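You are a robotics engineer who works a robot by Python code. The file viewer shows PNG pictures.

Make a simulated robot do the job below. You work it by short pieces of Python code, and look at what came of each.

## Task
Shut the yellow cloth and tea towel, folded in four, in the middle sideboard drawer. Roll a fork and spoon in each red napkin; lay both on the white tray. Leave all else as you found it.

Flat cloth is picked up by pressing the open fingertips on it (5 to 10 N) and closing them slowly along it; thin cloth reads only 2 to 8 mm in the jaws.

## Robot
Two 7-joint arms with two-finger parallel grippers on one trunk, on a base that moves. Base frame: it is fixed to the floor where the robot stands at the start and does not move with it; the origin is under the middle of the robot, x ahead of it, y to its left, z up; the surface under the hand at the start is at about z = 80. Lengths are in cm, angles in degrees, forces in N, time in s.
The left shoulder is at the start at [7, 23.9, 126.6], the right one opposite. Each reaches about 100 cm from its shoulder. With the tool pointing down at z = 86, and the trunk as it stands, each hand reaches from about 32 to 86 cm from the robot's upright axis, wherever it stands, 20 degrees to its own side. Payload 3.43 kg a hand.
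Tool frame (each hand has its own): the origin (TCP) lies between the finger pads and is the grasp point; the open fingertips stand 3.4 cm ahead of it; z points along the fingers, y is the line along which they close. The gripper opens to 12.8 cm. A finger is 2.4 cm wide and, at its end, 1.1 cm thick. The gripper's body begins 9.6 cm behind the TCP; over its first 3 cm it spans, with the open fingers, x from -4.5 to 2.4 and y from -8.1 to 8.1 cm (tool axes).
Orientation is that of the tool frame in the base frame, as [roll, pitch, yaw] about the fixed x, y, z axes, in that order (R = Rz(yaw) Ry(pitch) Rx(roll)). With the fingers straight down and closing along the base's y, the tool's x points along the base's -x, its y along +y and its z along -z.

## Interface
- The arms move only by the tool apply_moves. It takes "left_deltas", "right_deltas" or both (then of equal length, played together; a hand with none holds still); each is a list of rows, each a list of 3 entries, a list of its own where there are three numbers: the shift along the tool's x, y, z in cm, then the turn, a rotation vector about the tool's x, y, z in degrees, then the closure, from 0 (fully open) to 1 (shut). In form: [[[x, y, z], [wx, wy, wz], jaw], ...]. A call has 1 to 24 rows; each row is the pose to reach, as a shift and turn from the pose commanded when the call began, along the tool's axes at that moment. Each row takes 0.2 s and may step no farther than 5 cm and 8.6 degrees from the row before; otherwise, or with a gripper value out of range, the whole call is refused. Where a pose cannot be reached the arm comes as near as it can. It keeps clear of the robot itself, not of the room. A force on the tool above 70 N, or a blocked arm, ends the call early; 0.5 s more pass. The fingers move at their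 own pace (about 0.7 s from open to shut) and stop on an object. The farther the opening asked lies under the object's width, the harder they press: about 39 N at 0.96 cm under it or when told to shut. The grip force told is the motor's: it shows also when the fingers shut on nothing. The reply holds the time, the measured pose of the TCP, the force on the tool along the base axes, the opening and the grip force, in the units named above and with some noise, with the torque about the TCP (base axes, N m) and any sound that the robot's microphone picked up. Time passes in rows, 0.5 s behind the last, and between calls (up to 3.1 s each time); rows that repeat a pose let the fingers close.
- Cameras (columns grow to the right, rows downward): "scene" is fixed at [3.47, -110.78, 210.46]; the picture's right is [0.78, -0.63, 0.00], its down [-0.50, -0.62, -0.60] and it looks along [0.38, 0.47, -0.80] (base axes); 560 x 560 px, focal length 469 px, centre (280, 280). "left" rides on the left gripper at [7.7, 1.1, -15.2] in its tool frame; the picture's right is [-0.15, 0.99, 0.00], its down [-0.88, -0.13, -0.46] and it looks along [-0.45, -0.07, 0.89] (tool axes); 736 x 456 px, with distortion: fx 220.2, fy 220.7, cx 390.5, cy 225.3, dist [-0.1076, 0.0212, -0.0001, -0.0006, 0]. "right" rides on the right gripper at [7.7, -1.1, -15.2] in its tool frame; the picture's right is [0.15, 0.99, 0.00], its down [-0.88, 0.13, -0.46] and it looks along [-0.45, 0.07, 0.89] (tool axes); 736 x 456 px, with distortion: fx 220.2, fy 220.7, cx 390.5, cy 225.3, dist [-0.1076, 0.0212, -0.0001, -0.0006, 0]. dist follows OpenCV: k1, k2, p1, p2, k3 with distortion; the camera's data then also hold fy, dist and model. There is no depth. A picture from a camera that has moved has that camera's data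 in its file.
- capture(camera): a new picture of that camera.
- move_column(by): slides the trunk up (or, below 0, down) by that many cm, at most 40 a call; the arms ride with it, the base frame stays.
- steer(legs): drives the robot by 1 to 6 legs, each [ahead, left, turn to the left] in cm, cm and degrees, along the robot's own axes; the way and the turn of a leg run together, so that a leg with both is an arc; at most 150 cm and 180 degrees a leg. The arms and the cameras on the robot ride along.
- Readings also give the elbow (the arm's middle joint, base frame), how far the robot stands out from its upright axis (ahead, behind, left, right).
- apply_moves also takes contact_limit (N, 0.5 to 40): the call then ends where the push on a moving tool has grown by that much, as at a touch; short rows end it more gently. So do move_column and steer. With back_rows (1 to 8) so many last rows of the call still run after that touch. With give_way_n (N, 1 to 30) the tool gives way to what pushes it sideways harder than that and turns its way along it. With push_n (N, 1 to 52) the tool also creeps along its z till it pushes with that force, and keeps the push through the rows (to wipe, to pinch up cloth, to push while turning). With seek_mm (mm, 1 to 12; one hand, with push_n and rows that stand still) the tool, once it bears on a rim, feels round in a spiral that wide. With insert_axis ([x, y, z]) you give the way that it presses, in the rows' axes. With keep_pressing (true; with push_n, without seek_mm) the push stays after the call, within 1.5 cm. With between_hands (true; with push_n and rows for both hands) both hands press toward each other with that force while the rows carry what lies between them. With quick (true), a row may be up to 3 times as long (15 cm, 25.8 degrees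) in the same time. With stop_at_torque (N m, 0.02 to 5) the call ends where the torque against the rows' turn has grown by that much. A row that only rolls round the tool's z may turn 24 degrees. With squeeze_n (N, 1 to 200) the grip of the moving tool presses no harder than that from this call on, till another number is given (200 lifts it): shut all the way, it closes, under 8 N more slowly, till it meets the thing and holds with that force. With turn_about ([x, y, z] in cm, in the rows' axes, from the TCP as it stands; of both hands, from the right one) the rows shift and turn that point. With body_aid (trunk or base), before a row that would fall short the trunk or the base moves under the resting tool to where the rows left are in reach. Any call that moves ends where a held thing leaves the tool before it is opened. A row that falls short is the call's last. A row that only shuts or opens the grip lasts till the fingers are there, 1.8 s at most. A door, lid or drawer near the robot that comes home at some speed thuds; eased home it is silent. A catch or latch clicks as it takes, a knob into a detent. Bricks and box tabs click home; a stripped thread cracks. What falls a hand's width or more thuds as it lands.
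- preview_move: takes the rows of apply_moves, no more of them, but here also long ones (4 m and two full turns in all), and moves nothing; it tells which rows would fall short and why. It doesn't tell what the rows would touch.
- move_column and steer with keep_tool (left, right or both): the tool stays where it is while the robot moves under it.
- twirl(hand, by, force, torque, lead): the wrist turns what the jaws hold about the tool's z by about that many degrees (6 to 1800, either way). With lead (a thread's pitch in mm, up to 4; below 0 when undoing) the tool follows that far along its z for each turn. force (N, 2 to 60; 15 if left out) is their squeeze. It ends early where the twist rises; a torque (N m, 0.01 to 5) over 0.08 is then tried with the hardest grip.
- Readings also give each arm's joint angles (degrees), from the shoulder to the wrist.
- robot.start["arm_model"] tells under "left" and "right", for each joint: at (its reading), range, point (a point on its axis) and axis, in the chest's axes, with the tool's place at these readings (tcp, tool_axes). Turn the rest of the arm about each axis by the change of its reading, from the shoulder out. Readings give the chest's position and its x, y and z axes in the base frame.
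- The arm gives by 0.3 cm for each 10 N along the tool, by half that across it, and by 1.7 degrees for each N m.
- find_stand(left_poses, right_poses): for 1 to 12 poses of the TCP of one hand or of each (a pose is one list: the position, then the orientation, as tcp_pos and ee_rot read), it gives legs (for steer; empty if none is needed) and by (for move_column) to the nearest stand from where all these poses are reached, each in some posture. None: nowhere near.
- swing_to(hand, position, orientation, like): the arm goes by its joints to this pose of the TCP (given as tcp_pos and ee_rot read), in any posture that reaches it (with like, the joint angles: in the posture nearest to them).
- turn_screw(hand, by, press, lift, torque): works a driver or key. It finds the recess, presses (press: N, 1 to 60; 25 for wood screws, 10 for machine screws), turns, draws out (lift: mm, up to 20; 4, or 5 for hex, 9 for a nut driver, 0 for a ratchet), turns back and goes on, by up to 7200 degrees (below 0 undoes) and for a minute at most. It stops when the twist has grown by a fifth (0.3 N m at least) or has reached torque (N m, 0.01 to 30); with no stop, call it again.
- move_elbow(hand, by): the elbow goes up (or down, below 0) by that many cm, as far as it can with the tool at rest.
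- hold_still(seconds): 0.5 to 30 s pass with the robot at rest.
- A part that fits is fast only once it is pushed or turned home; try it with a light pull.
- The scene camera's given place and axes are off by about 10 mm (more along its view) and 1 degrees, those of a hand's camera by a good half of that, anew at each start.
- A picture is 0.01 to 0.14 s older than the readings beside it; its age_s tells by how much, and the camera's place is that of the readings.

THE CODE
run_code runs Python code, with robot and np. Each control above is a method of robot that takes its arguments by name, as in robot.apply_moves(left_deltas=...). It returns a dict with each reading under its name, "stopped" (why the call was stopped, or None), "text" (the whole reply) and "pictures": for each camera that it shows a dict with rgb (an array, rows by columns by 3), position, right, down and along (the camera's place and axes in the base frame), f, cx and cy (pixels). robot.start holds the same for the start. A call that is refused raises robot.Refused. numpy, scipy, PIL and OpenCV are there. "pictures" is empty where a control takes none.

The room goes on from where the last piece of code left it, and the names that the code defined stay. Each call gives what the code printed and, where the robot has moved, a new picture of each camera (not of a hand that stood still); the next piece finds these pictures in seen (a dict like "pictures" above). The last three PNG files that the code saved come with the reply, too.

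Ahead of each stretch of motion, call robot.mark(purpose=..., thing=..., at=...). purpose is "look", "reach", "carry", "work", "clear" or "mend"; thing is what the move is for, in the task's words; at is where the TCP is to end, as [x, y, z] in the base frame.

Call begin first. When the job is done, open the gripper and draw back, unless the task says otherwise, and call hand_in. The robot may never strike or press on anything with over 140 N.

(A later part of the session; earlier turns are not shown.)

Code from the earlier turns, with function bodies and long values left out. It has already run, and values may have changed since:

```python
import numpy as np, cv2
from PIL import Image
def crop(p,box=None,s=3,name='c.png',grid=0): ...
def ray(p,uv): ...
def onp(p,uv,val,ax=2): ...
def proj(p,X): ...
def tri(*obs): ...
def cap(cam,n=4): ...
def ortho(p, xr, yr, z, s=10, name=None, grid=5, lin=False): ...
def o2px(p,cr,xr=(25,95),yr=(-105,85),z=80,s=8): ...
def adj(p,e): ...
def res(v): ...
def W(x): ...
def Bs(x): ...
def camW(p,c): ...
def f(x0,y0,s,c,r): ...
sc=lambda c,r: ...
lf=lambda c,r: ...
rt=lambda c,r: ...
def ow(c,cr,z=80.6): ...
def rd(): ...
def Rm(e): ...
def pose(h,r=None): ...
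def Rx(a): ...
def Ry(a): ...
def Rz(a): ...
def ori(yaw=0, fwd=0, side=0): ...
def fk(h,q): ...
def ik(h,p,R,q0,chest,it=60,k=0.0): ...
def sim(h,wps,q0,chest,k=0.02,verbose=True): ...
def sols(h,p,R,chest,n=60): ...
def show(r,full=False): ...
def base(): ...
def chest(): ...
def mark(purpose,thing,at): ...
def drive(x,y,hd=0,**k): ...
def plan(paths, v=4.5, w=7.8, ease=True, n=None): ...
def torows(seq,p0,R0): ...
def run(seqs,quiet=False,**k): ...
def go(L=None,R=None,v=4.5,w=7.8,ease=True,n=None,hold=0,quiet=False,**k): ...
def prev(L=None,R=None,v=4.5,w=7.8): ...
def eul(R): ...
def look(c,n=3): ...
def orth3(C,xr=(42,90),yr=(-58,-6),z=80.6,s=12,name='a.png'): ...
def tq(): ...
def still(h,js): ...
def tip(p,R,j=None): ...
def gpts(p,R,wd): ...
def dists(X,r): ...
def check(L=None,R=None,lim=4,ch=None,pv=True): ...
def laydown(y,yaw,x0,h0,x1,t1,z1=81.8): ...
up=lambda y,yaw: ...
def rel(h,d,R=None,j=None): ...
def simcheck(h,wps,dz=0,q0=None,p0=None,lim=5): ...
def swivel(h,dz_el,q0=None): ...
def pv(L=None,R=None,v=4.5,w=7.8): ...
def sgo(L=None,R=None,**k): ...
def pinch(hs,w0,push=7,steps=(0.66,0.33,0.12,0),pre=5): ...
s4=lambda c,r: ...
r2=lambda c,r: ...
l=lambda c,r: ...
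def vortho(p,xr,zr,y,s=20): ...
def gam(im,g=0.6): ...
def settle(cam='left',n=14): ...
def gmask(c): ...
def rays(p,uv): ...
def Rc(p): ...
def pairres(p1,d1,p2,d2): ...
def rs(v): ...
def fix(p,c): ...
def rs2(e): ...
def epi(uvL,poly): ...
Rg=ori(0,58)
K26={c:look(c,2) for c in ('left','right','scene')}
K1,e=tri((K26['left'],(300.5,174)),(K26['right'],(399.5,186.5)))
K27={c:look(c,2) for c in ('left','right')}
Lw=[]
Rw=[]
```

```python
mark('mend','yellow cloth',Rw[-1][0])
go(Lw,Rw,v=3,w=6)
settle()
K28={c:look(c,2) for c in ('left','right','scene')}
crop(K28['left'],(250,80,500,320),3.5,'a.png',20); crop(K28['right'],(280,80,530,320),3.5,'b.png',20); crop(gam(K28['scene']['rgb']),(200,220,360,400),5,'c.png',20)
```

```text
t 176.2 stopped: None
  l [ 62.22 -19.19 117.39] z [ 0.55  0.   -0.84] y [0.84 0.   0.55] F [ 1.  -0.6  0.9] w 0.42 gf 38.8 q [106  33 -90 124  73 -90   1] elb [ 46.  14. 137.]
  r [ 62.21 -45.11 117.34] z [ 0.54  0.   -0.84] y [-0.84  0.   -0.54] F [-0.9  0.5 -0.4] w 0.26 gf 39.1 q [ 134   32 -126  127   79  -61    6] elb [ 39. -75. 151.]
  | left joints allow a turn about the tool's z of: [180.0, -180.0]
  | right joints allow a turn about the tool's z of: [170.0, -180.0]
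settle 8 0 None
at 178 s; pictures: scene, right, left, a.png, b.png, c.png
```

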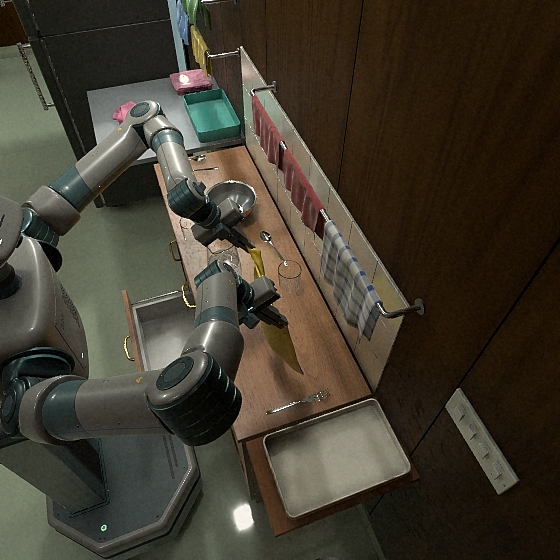

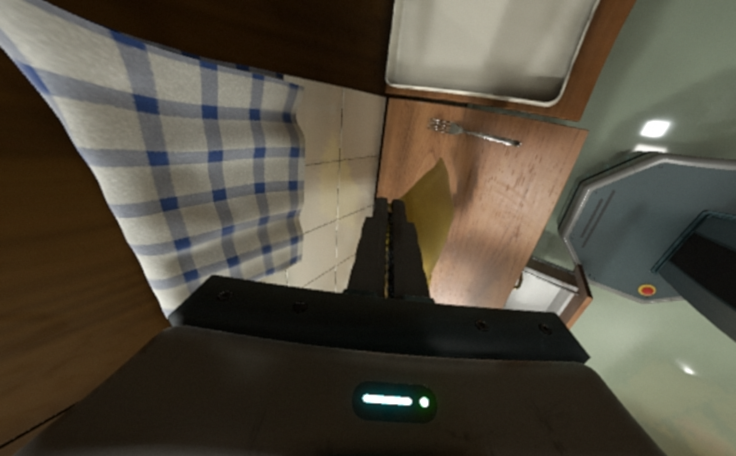

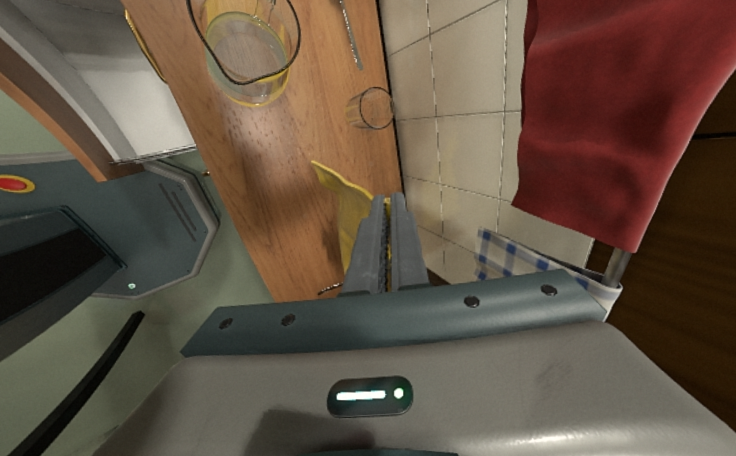

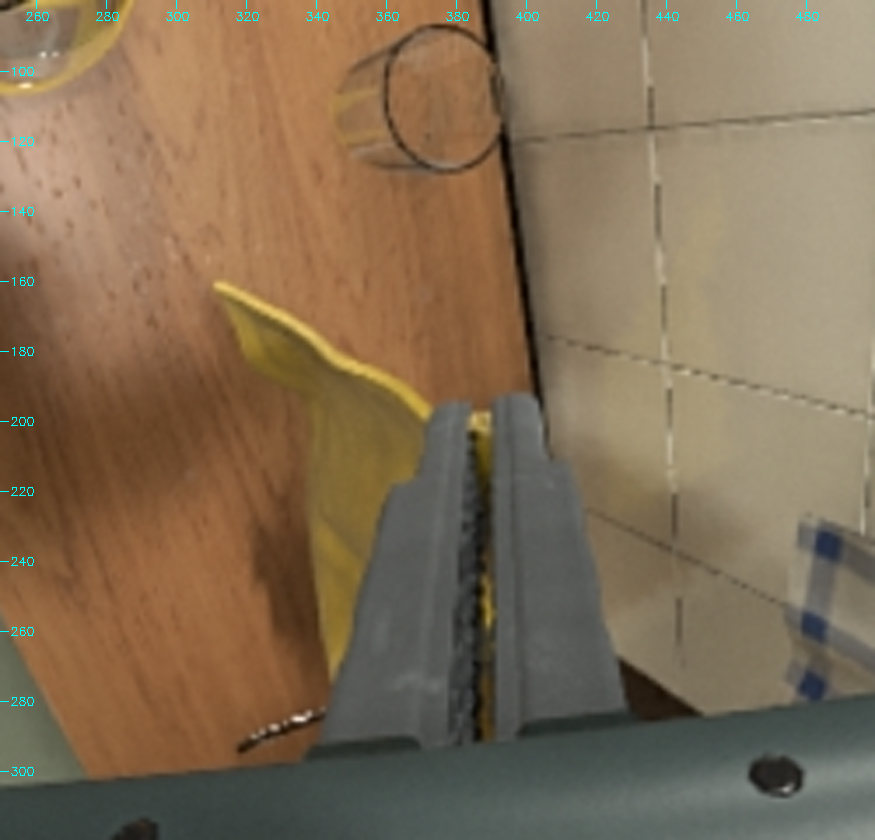

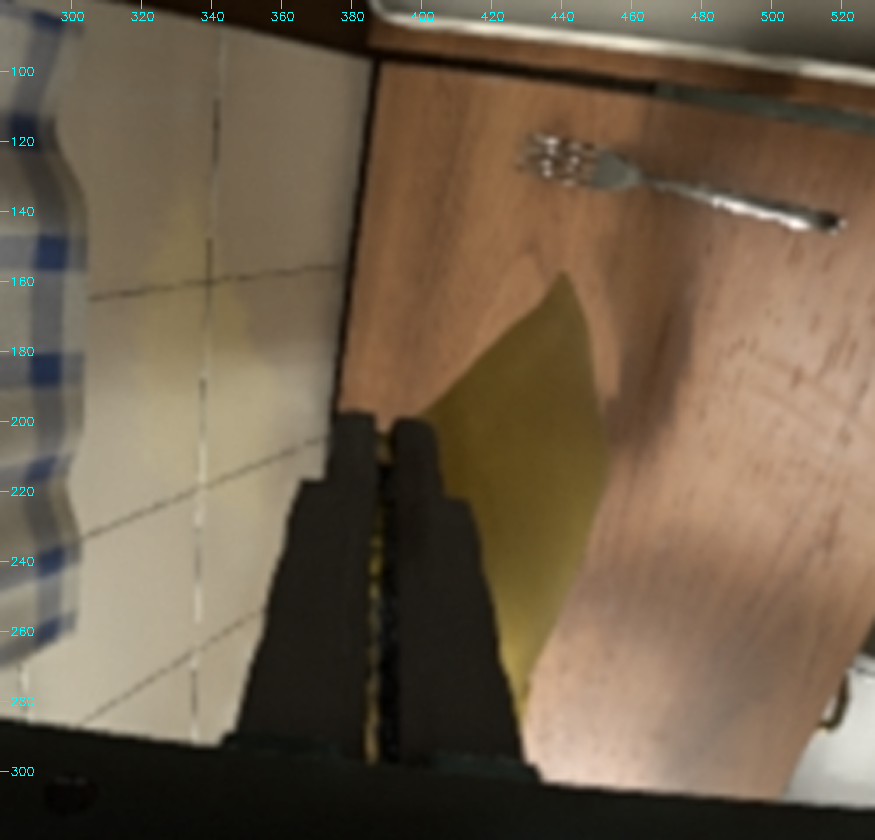

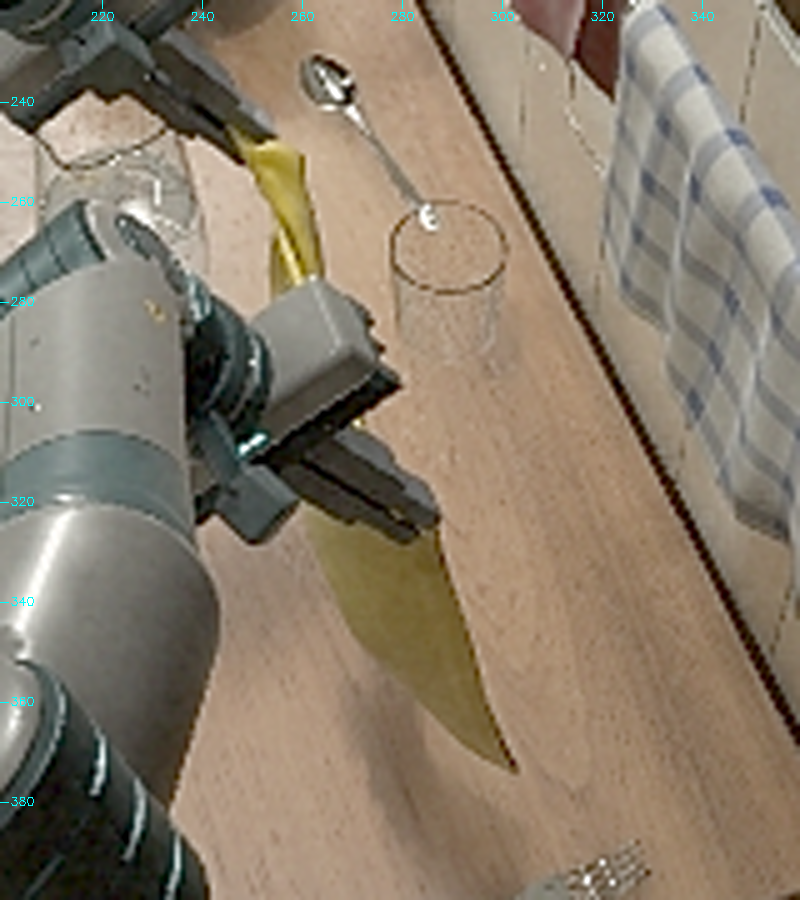

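```python
print(tri((K28['right'],(441,157)),(K28['scene'],(302.5,374))))
o,d=ray(K28['left'],(311,161)); print([(o+d*t).round(1) for t in (44,47,50)])
mark('mend','yellow cloth',pose('right')[0])
show(robot.move_column(by=8,keep_tool='both'))
def lay2(y,yaw): return [tip((72,y,114.5),ori(yaw,38),0),tip((75.5,y,111.5),ori(yaw,42),0),tip((71,y,106.5),ori(yaw,42),0),tip((58.5,y,94),ori(yaw,45),0),tip((47,y,82),ori(yaw,52),0)]
Lw=lay2(-18.6,-90); Rw=lay2(-46,90)
check(Lw,Rw)
```

```text
(array([ 70.05, -46.9 ,  86.59]), [0.06, 0.06])
[array([ 64.2, -17.4,  88.1]), array([ 64.8, -17.8,  85.2]), array([ 65.5, -18.2,  82.3])]
t 179.7 stopped: None
  l [ 62.18 -19.14 117.35] z [ 0.55 -0.   -0.84] y [ 0.84 -0.    0.55] F [ 1.  -1.   0.8] w 0.42 gf 38.9 q [100  33 -96 127  63 -87   5] elb [ 47.  15. 140.]
  r [ 62.19 -45.14 117.23] z [ 0.54  0.   -0.84] y [-0.84  0.   -0.54] F [-0.7  0.2  0.5] w 0.26 gf 39.3 q [ 126   31 -129  130   65  -61   16] elb [ 43. -74. 155.]
left ikerr 0.0 q [  54.   25. -128.  128.  -15. -105.   30.] elb [ 41.  10. 109.] {'top': (1.1, '29/29')}
right ikerr 0.0 q [  66.   19. -147.  130.   -8. -108.   51.] elb [ 47. -66. 115.] {'towel': (2.2, '7/29'), 'top': (1.1, '29/29')}
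14 rows: every row is in reach
at 180 s; pictures: scene
```

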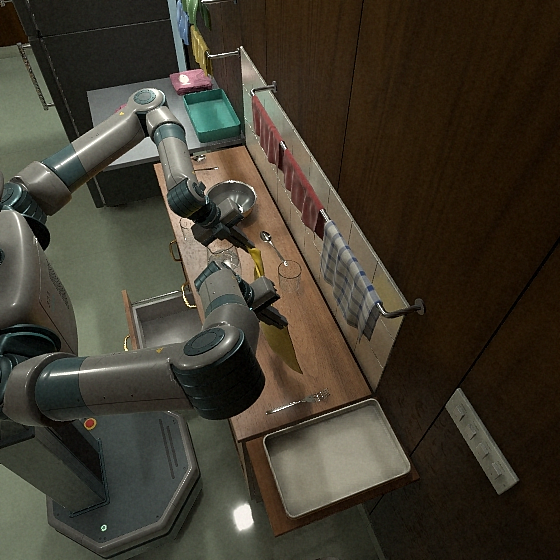

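```python
def lay2(y,yaw): return [tip((72,y,114),ori(yaw,38),0),tip((76,y,110.5),ori(yaw,42),0),tip((71,y,106),ori(yaw,42),0),tip((58,y,94),ori(yaw,45),0),tip((45.5,y,81.8),ori(yaw,54),0)]
Lw=lay2(-18.4,-90); Rw=lay2(-45.8,90)
mark('mend','yellow cloth',Rw[-1][0])
sgo(Lw,Rw,v=2.2,w=5)
K29={c:look(c,2) for c in ('left','right','scene')}
orth3(K29,xr=(38,86),z=80.3)
```

```text
t 186.6 stopped: None
  l [ 42.75 -18.49  83.77] z [ 0.81 -0.   -0.59] y [ 0.59 -0.    0.81] F [ 0.9 -2.2  0.4] w 0.42 gf 38.5 q [  45   29 -120  128  -24 -105   21] elb [ 36.  12. 105.]
  r [ 42.88 -45.81  83.78] z [ 0.81 -0.   -0.58] y [-0.58 -0.01 -0.81] F [-0.9  2.   1.1] w 0.26 gf 39.1 q [  41   36 -117  129  -28 -102   19] elb [ 34. -77. 106.]
  | left joints allow a turn about the tool's z of: [220.0, -240.0]
  | right joints allow a turn about the tool's z of: [250.0, -220.0]
at 187 s; pictures: scene, right, left, a.png
```

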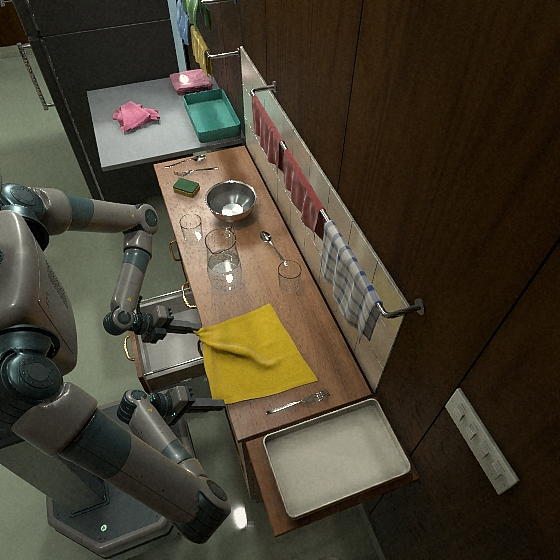

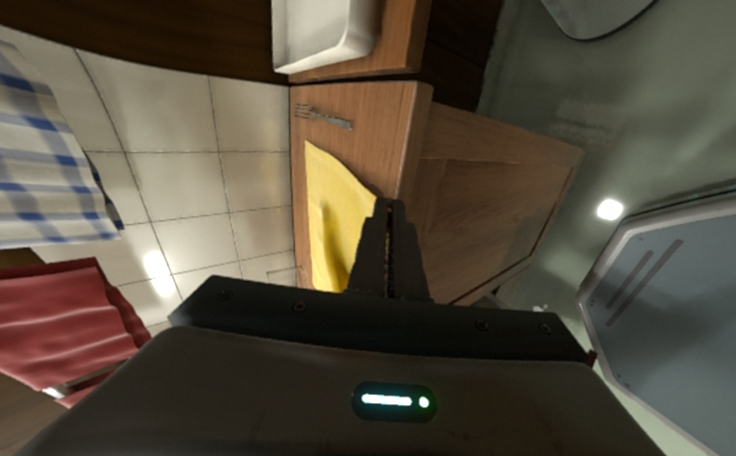

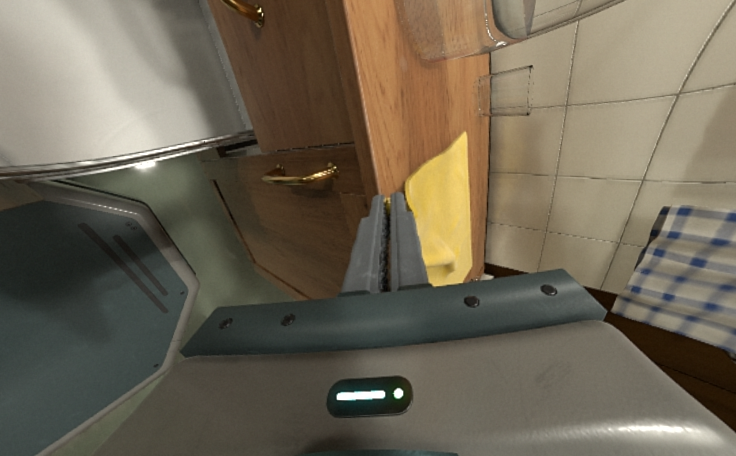

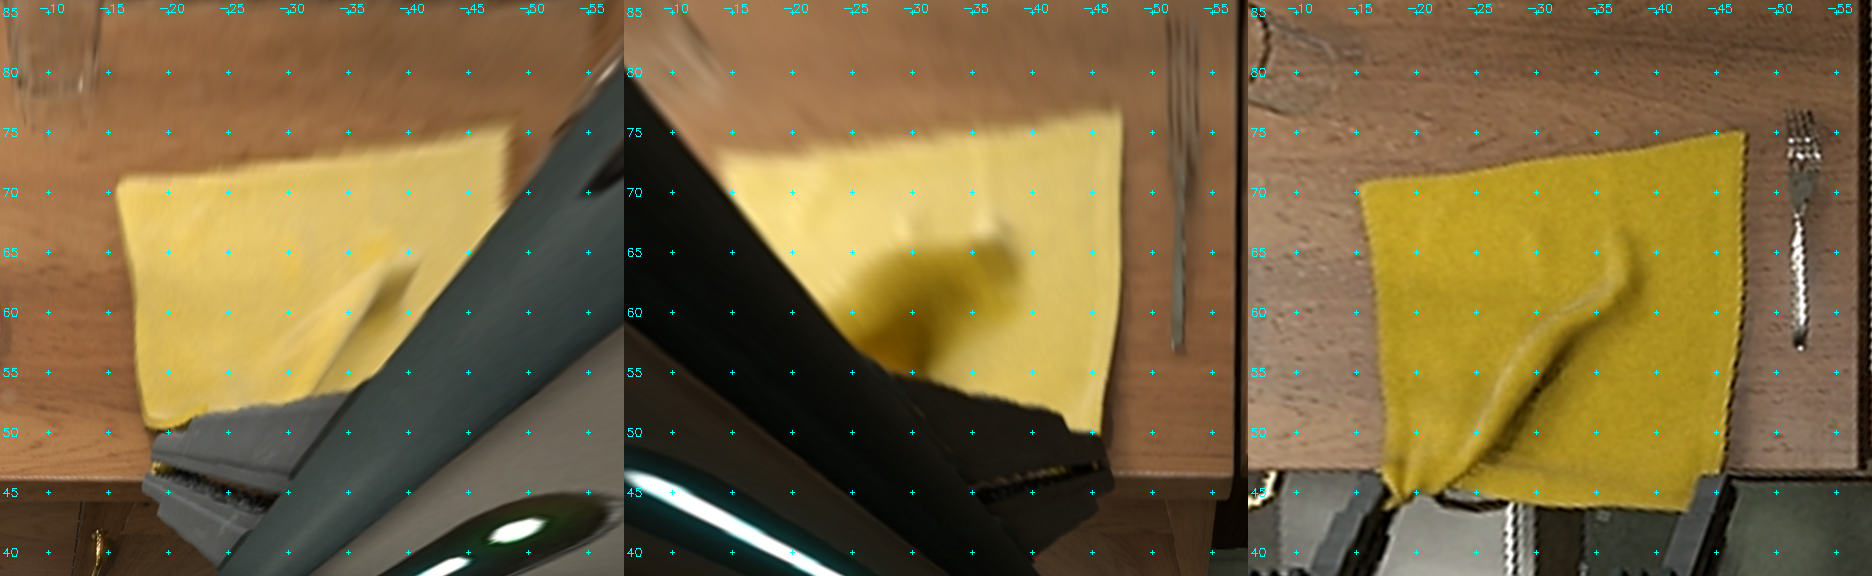

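```python
mark('mend','yellow cloth',(56,-19,93))
go(L=[rel('left',(-0.2,0,0.3),None,3)],R=[rel('right',(-0.2,0,0.3),None,3)],n=1,quiet=True)
Lw=[rel('left',(-3.3,0,1.2),None,3),((42,-20,91),ori(-90,32),4.5),((53,-21,95),ori(-86,4),6)]
Rw=[rel('right',(-3.3,0,1.2),None,3),((42,-45,91),ori(90,32),4.5),((56,-44,95),ori(94,4),6)]
check(Lw,Rw)
```

```text
left ikerr 0.0 q [ 61.  29. -80. 117.  62. -96.  -4.] elb [ 44.  12. 116.] {'top': (3.6, '1/17')}
right ikerr 0.0 q [ 67.  36. -86. 114.  65. -88. -15.] elb [ 45. -76. 120.] {'top': (3.5, '1/17')}
9 rows: every row is in reach
at 188 s; pictures: scene, right, left
```

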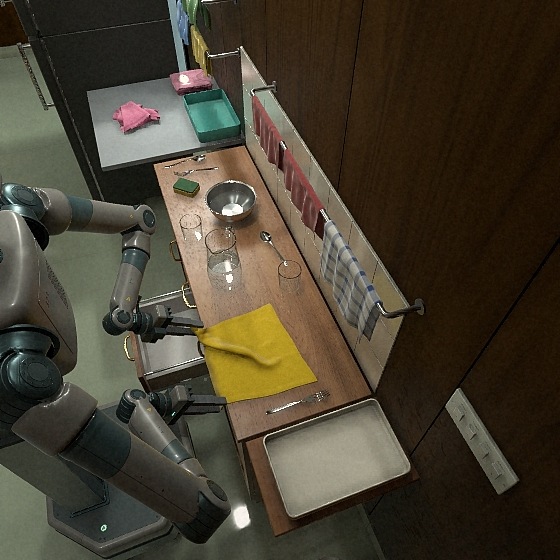

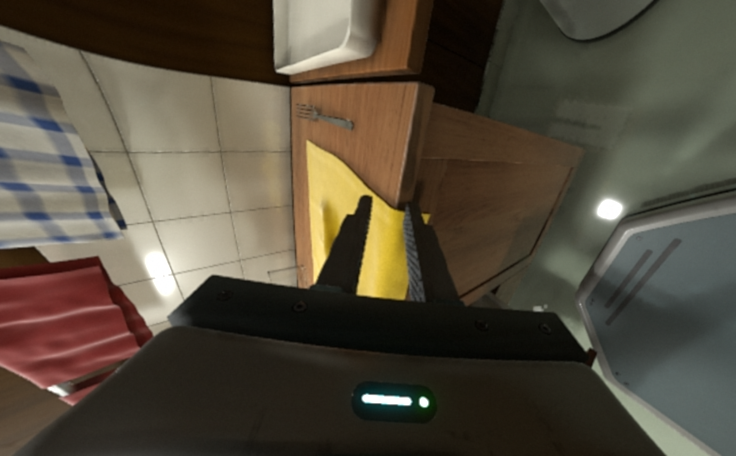

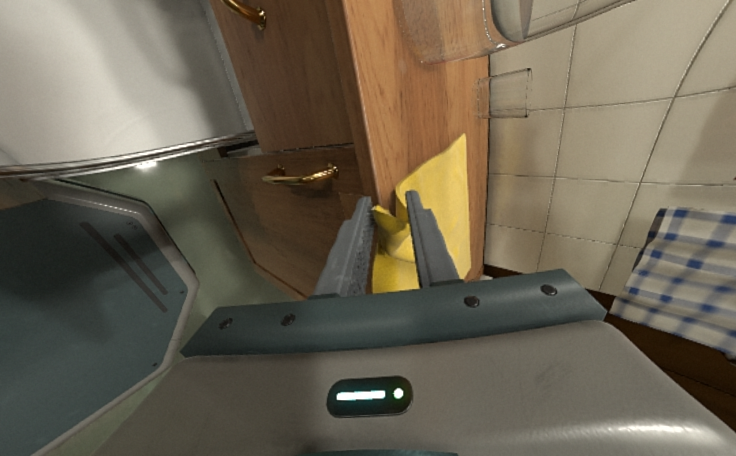

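```python
go(Lw,Rw,v=3.5)
K30={c:look(c,3) for c in ('left','right','scene')}
orth3(K30,xr=(36,80),z=80.3)
```

```text
t 190.9 stopped: None
  l [ 52.94 -21.03  95.02] z [ 0.07  0.   -1.  ] y [1.   0.07 0.07] F [-0.3  0.6  0.7] w 6.02 gf 0.0 q [  57   28  -74  118   59 -101   -5] elb [ 43.  11. 113.]
  r [ 55.94 -44.    95.03] z [ 0.07  0.   -1.  ] y [-1.   -0.07 -0.07] F [-0.5 -0.4 -0.5] w 5.86 gf 0.1 q [ 64  36 -81 116  64 -92 -15] elb [ 44. -76. 118.]
  | left joints allow a turn about the tool's z of: [180.0, -190.0]
  | right joints allow a turn about the tool's z of: [200.0, -160.0]
at 191 s; pictures: scene, right, left, a.png
```

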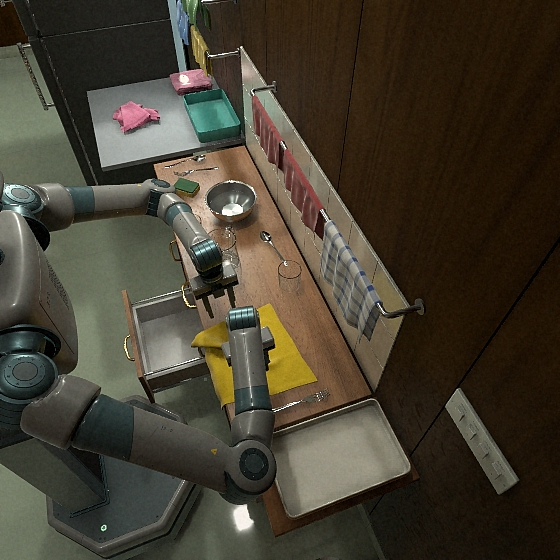

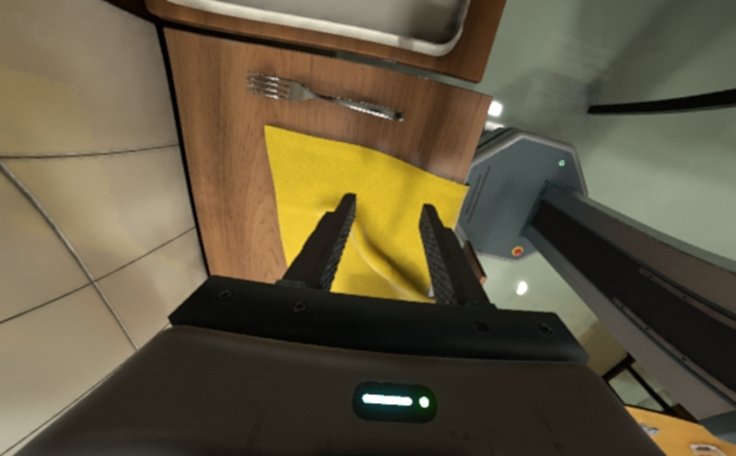

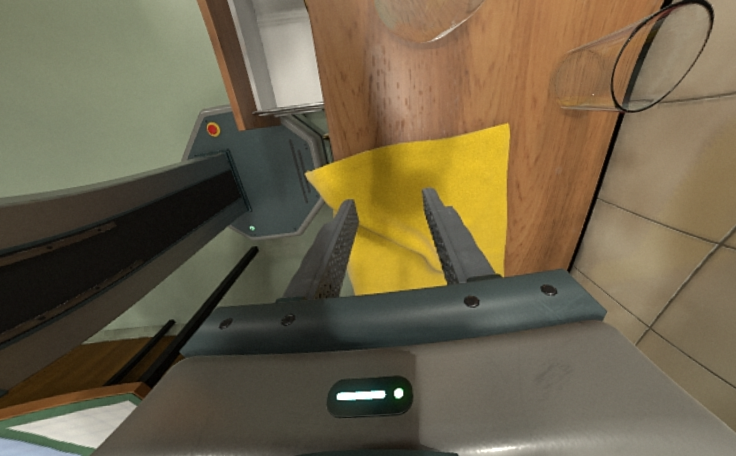

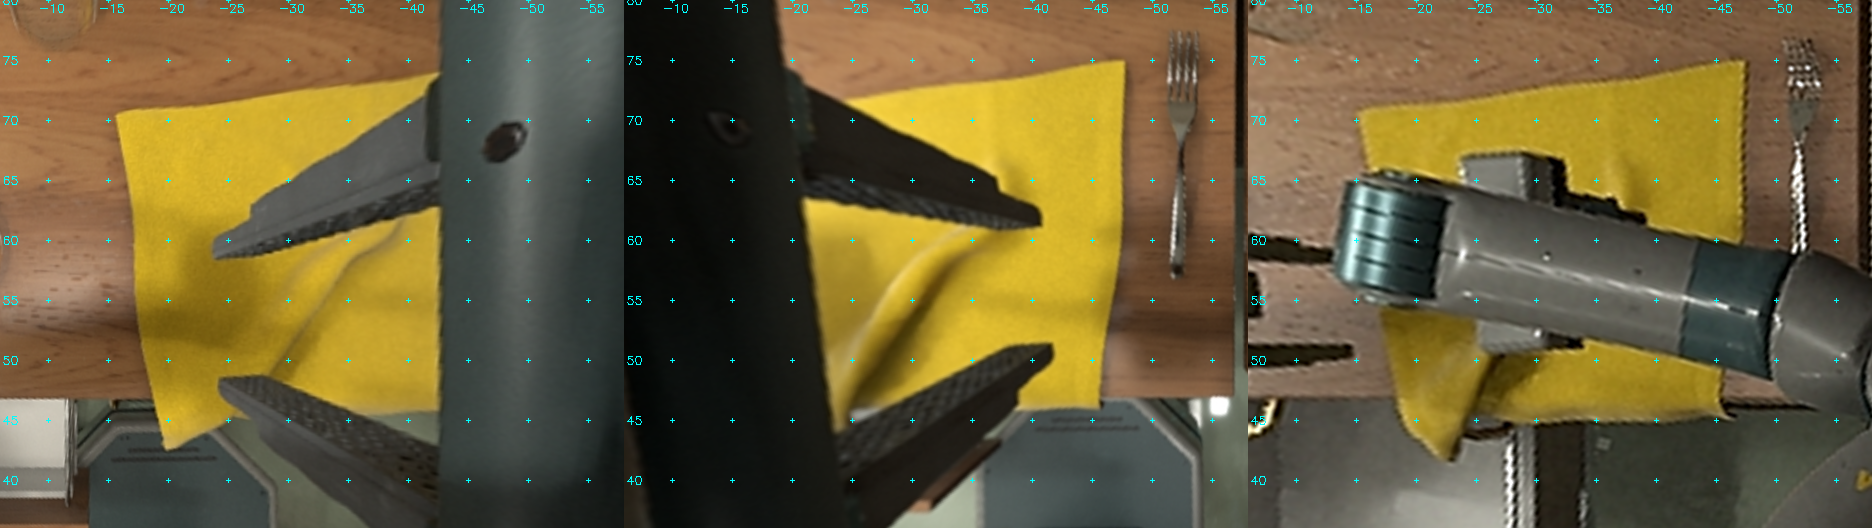

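```python
mark('mend','yellow cloth',(55,-20.1,83.8))
show(robot.move_elbow(hand='left',by=13))
Lw=[((55,-20.1,88),ori(-81.5),6),((55,-20.1,84.2),ori(-81.5),6)]; Rw=[((58.65,-44.4,88),ori(98.5),6),((58.65,-44.4,84.2),ori(98.5),6)]
check(Lw,Rw)
```

```text
t 192.6 stopped: None
  l [ 52.98 -21.05  95.04] z [ 0.07  0.   -1.  ] y [0.99 0.07 0.07] F [-0.2  0.   1. ] w 6.02 gf 0.2 q [  80   29 -103  118   69  -79    6] elb [ 48.  12. 126.]
  r [ 55.97 -44.    95.01] z [ 0.07  0.   -1.  ] y [-1.   -0.07 -0.07] F [-0.6 -0.4  0. ] w 5.86 gf 0.0 q [ 64  36 -81 116  64 -92 -15] elb [ 44. -76. 118.]
left ikerr 0.0 q [  71.   27. -106.  102.   67.  -71.   -1.] elb [ 47.  10. 120.] {'jug': (3.5, '6/7'), 'top': (0.8, '7/7')}
right ikerr 0.0 q [ 58.  32. -85.  98.  61. -82. -31.] elb [ 44. -74. 114.] {'top': (0.8, '7/7')}
4 rows: every row is in reach
at 193 s; pictures: scene
```

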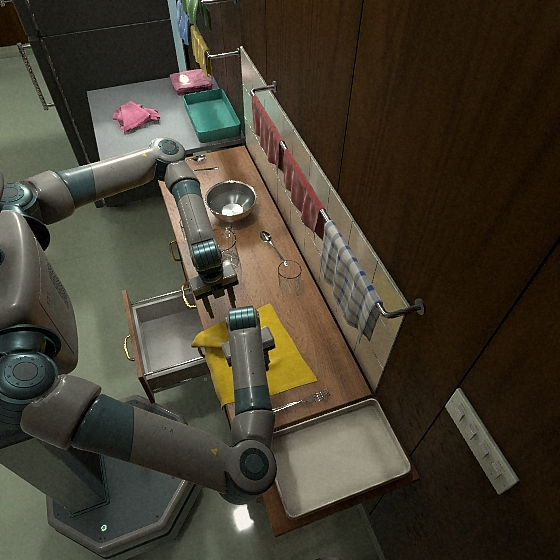

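```python
mark('work','yellow cloth',(55,-20.1,83.8))
go(Lw,Rw,v=3.5,quiet=True)
pinch(['left','right'],6,push=6.5,steps=(0.62,0.28,0),pre=5)
K31={c:look(c,2) for c in ('left','right')}
Image.fromarray(np.vstack([cv2.resize(K31[c]['rgb'][120:320,200:600],None,fx=3,fy=3,interpolation=cv2.INTER_CUBIC) for c in K31])).save('a.png')
```

```text
t 202.0 stopped: None
  l [ 54.92 -20.13  83.77] z [-0.   -0.01 -1.  ] y [ 0.99  0.14 -0.  ] F [-0.   0.1  6.3] w 0.74 gf 5.1 q [  70   27 -106  102   66  -70   -1] elb [ 47.  11. 120.]
  r [ 58.65 -44.39  83.94] z [ 0.  0. -1.] y [-0.99 -0.15 -0.  ] F [ 0.4 -0.3  6.8] w 0.8 gf 5.9 q [ 57  32 -85  99  61 -82 -30] elb [ 43. -74. 114.]
  | left joints allow a turn about the tool's z of: [180.0, -210.0]
  | right joints allow a turn about the tool's z of: [240.0, -150.0]
at 202 s; pictures: scene, right, left, a.png
```

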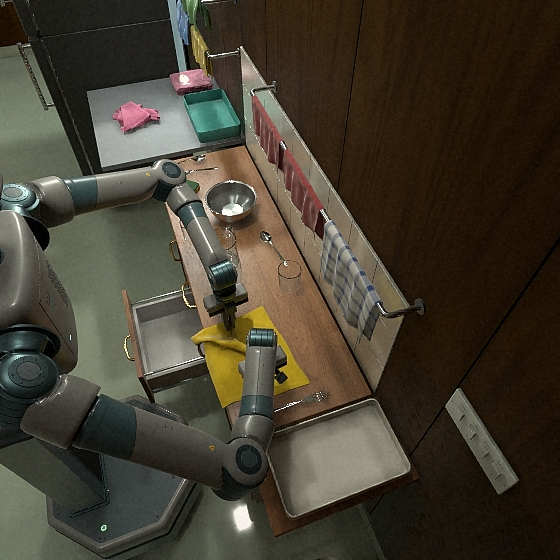

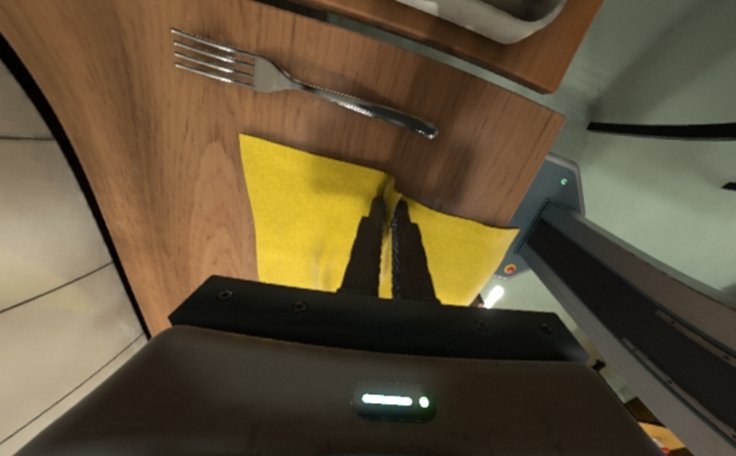

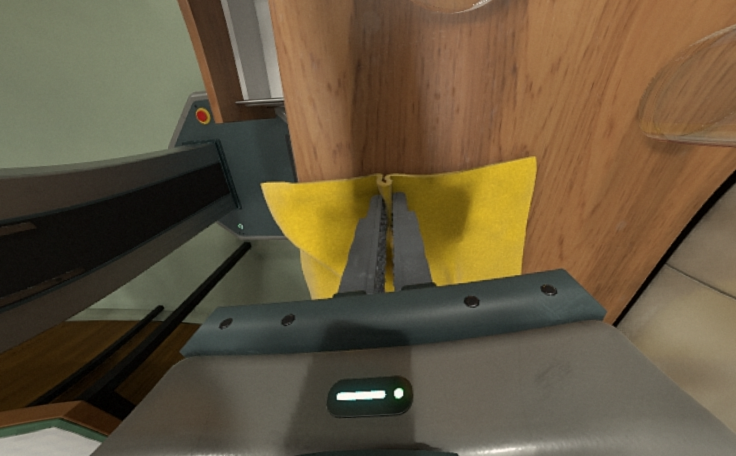

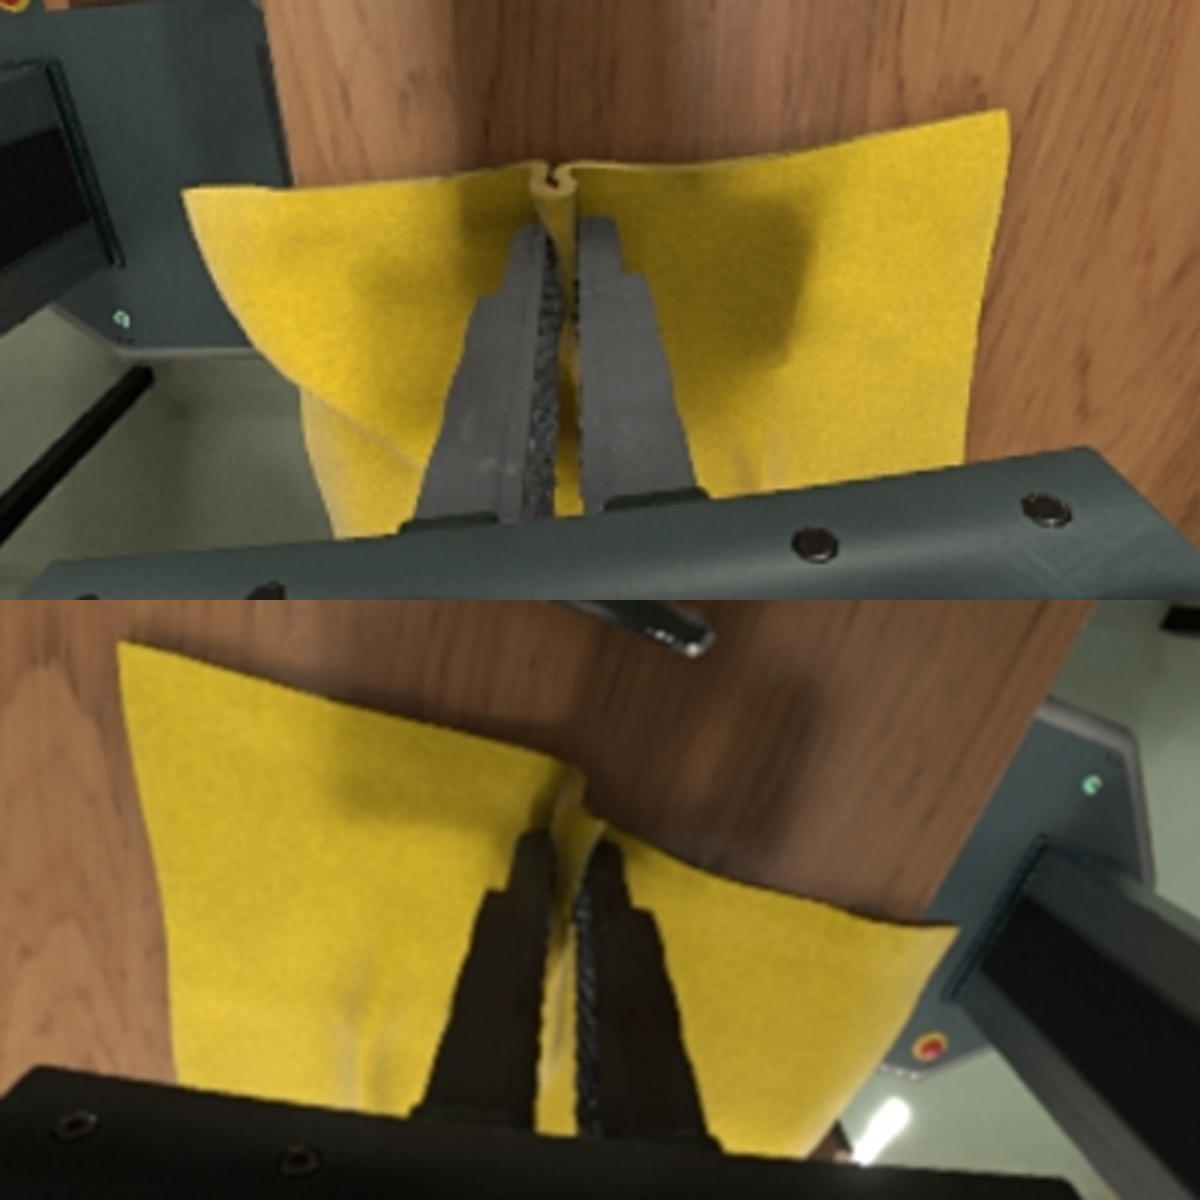

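```python
Lw=[tip((58,-19.6,87),ori(-84),0),tip((63,-19,94),ori(-88,5),0),tip((68.5,-18.9,96),ori(-90,12),0)]
Rw=[tip((60.5,-44.8,87),ori(96),0),tip((63.8,-45.2,94),ori(92,5),0),tip((68.5,-45.3,96),ori(90,12),0)]
check(Lw,Rw,pv=False)
mark('work','yellow cloth',Lw[-1][0])
sgo(Lw,Rw,v=2)
K32={c:look(c,2) for c in ('left','right','scene')}
Image.fromarray(np.hstack([cv2.resize(K32[c]['rgb'][100:320,300:480],None,fx=4,fy=4,interpolation=cv2.INTER_CUBIC) for c in ('left','right')])).save('a.png')
```

```text
left ikerr 0.0 q [  85.   28. -101.   98.   72.  -74.  -16.] elb [ 49.  11. 130.] {'jug': (3.0, '2/12'), 'top': (1.3, '1/12')}
right ikerr 0.0 q [ 69.  33. -78. 101.  62. -88. -24.] elb [ 46. -75. 121.] {'top': (1.4, '1/12')}
t 205.1 stopped: None
  l [ 67.82 -18.93  99.11] z [ 0.21  0.01 -0.98] y [ 0.98 -0.    0.21] F [ 0.2 -1.2 -0.1] w 0.48 gf 39.4 q [  84   28 -100   99   71  -75  -16] elb [ 49.  11. 130.]
  r [ 67.82 -45.22  99.13] z [ 0.2  -0.   -0.98] y [-0.98 -0.01 -0.2 ] F [-0.5  0.8 -0.4] w 0.48 gf 36.9 q [ 69  33 -77 102  62 -89 -24] elb [ 46. -75. 121.]
  | left joints allow a turn about the tool's z of: [160.0, -220.0]
  | right joints allow a turn about the tool's z of: [220.0, -150.0]
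at 206 s; pictures: scene, right, left, a.png
```

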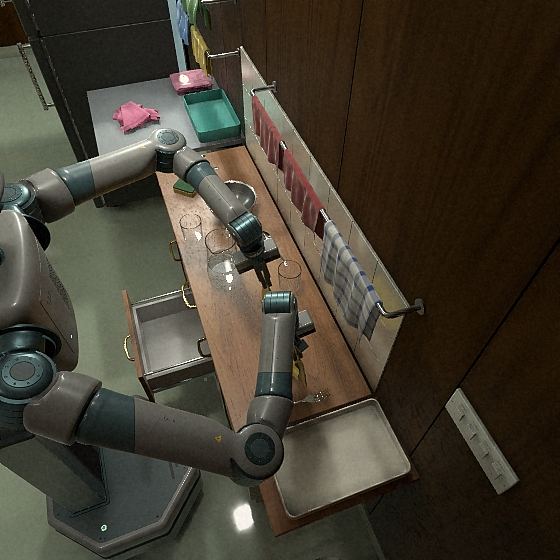

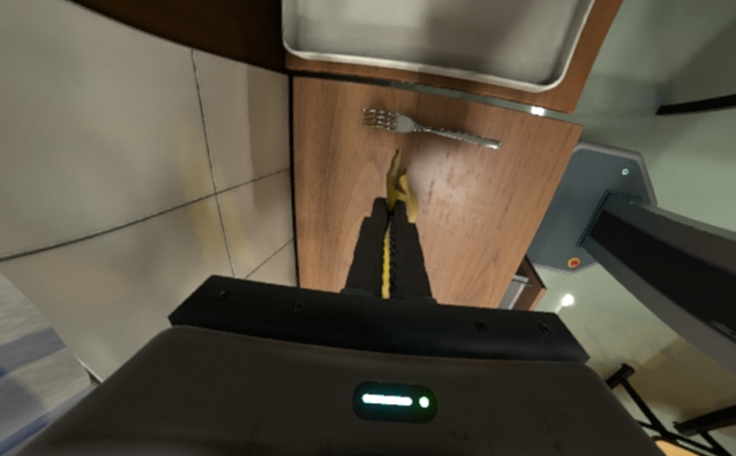

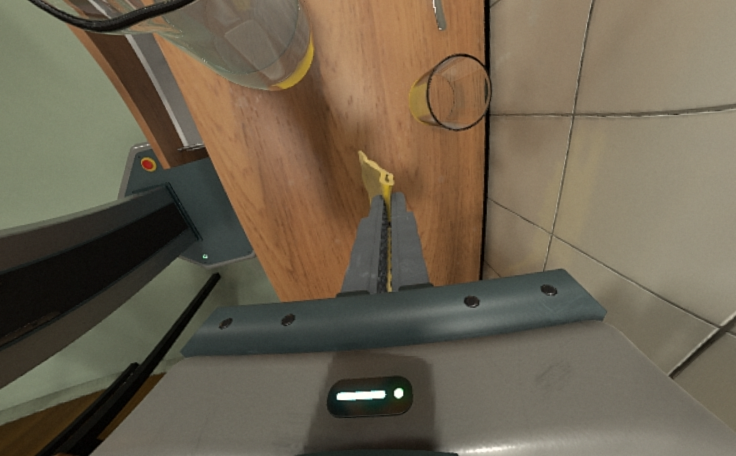

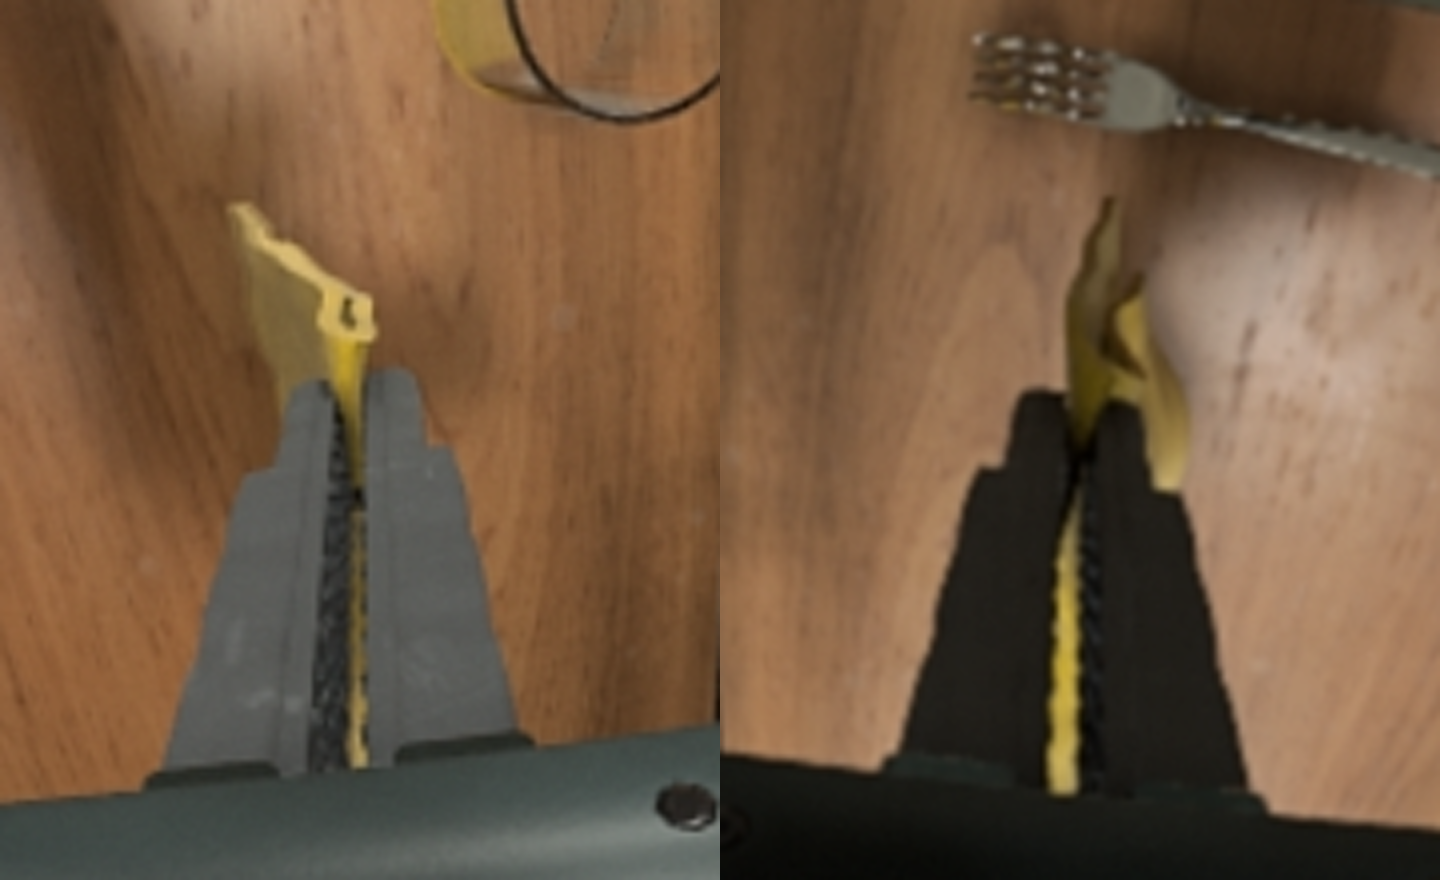

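```python
def lay1(y,yaw): return [tip((66,y,93),ori(yaw,22),0),tip((59.5,y,87.5),ori(yaw,38),0),tip((52.5,y,81.6),ori(yaw,55),0)]
Lw=lay1(-18.8,-90); Rw=lay1(-45.4,90); check(Lw,Rw,pv=False)
mark('work','yellow cloth',Lw[-1][0])
sgo(Lw,Rw,v=1.8,w=5)
K33={c:look(c,2) for c in ('left','right','scene')}
orth3(K33,xr=(42,74),z=80.6)
```

```text
left ikerr 0.0 q [  54.   27. -123.  121.  -15.  -98.   27.] elb [ 41.  11. 110.] {'top': (0.7, '14/14')}
right ikerr 0.0 q [  36.   38. -100.  123.  -25.  -89.   10.] elb [ 32. -78. 105.] {'top': (0.7, '14/14')}
t 209.8 stopped: None
  l [ 49.65 -18.88  83.6 ] z [ 0.82 -0.   -0.58] y [0.58 0.   0.82] F [ 1.9 -0.7  0.1] w 0.45 gf 38.7 q [  54   27 -123  122  -15  -98   28] elb [ 41.  11. 110.]
  r [ 49.72 -45.33  83.49] z [ 0.82 -0.   -0.57] y [-0.57  0.   -0.82] F [-0.6  0.8  1. ] w 0.48 gf 37.0 q [  36   38 -101  123  -25  -90   11] elb [ 32. -78. 105.]
  | left joints allow a turn about the tool's z of: [220.0, -240.0]
  | right joints allow a turn about the tool's z of: [250.0, -220.0]
at 211 s; pictures: scene, right, left, a.png
```

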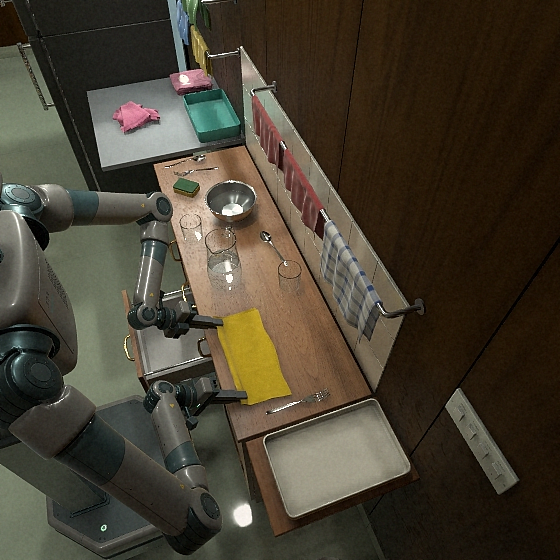

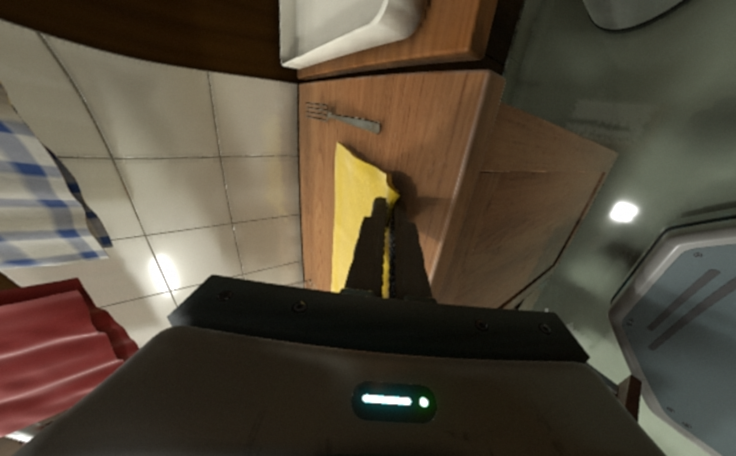

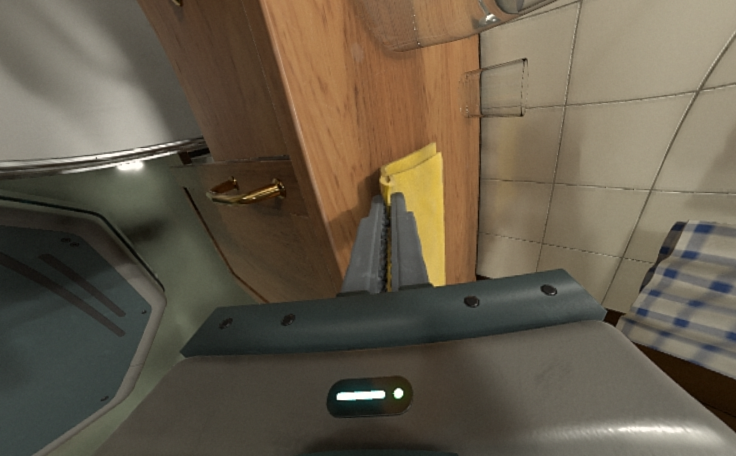

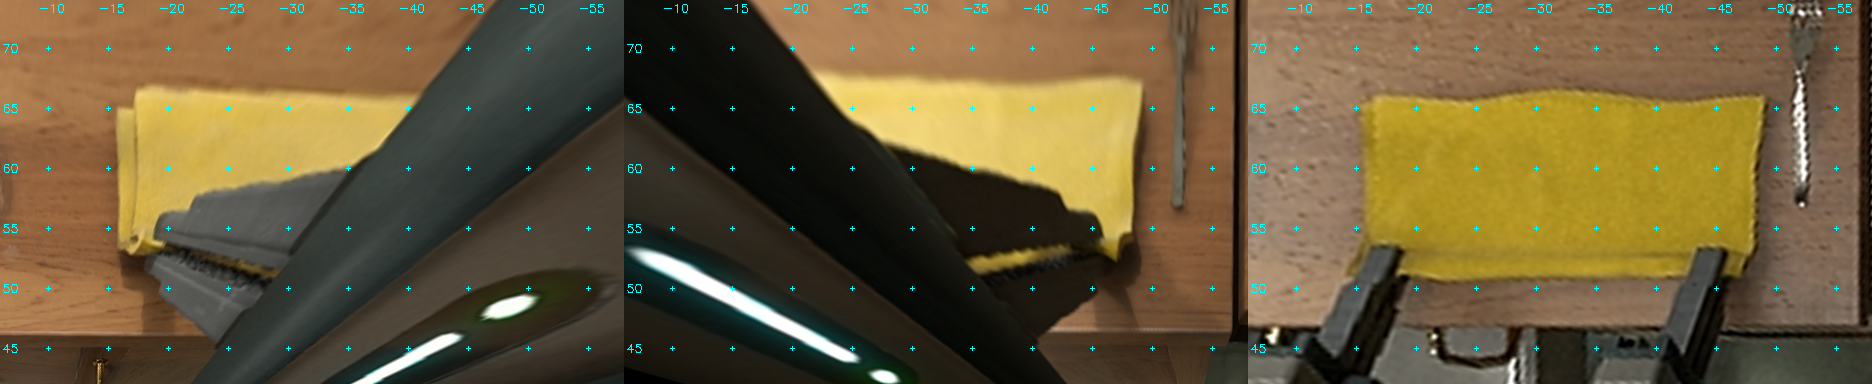

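```python
mark('clear','yellow cloth',(46,-18.8,84.8))
go(L=[rel('left',(-0.3,0,0.5),None,2.2)],R=[rel('right',(-0.3,0,0.5),None,2.2)],n=1,quiet=True)
go(L=[rel('left',(-3.4,0,0.8),None,2.6)],R=[rel('right',(-3.4,0,0.8),None,2.6)],v=2.5,quiet=True)
mark('reach','yellow cloth',(57.2,-32.3,85))
show(robot.move_elbow(hand='left',by=12))
Lw=[((48,-23,91),ori(-62,32),4),((56.5,-31.8,91),ori(-6,3),7),((57.2,-32.3,85),ori(0),7)]
Rw=[((49,-48,90),ori(90,35),3.5),((55,-55,97),ori(90,18),4),((58,-60,104),ori(90,15),4.5)]
check(Lw,Rw)
```

```text
t 214.0 stopped: None
  l [ 45.9  -18.83  84.85] z [ 0.82  0.   -0.58] y [ 0.58 -0.    0.82] F [1.8 1.  0.6] w 2.56 gf 0.1 q [  66   14 -144  127   -5 -109   49] elb [ 47.   2. 115.]
  r [ 46.07 -45.37  84.77] z [ 0.82 -0.   -0.57] y [-0.57  0.   -0.82] F [-0.9 -0.6  0.8] w 2.56 gf 0.1 q [  34   38 -103  128  -28  -95   10] elb [ 30. -78. 104.]
  | left hand out of reach, approached as far as the arm can: row 1
left ikerr 0.0 q [ 60.  12. -88.  89.  61. -85.  77.] elb [ 47.  -0. 113.] {'top': (1.3, '1/31')}
right ikerr 0.0 q [ 69.  59. -77. 125.  65. -86. -25.] elb [ 35. -89. 126.] {'top': (1.1, '1/31')}
16 rows: every row is in reach
at 214 s; pictures: scene, right, left
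```

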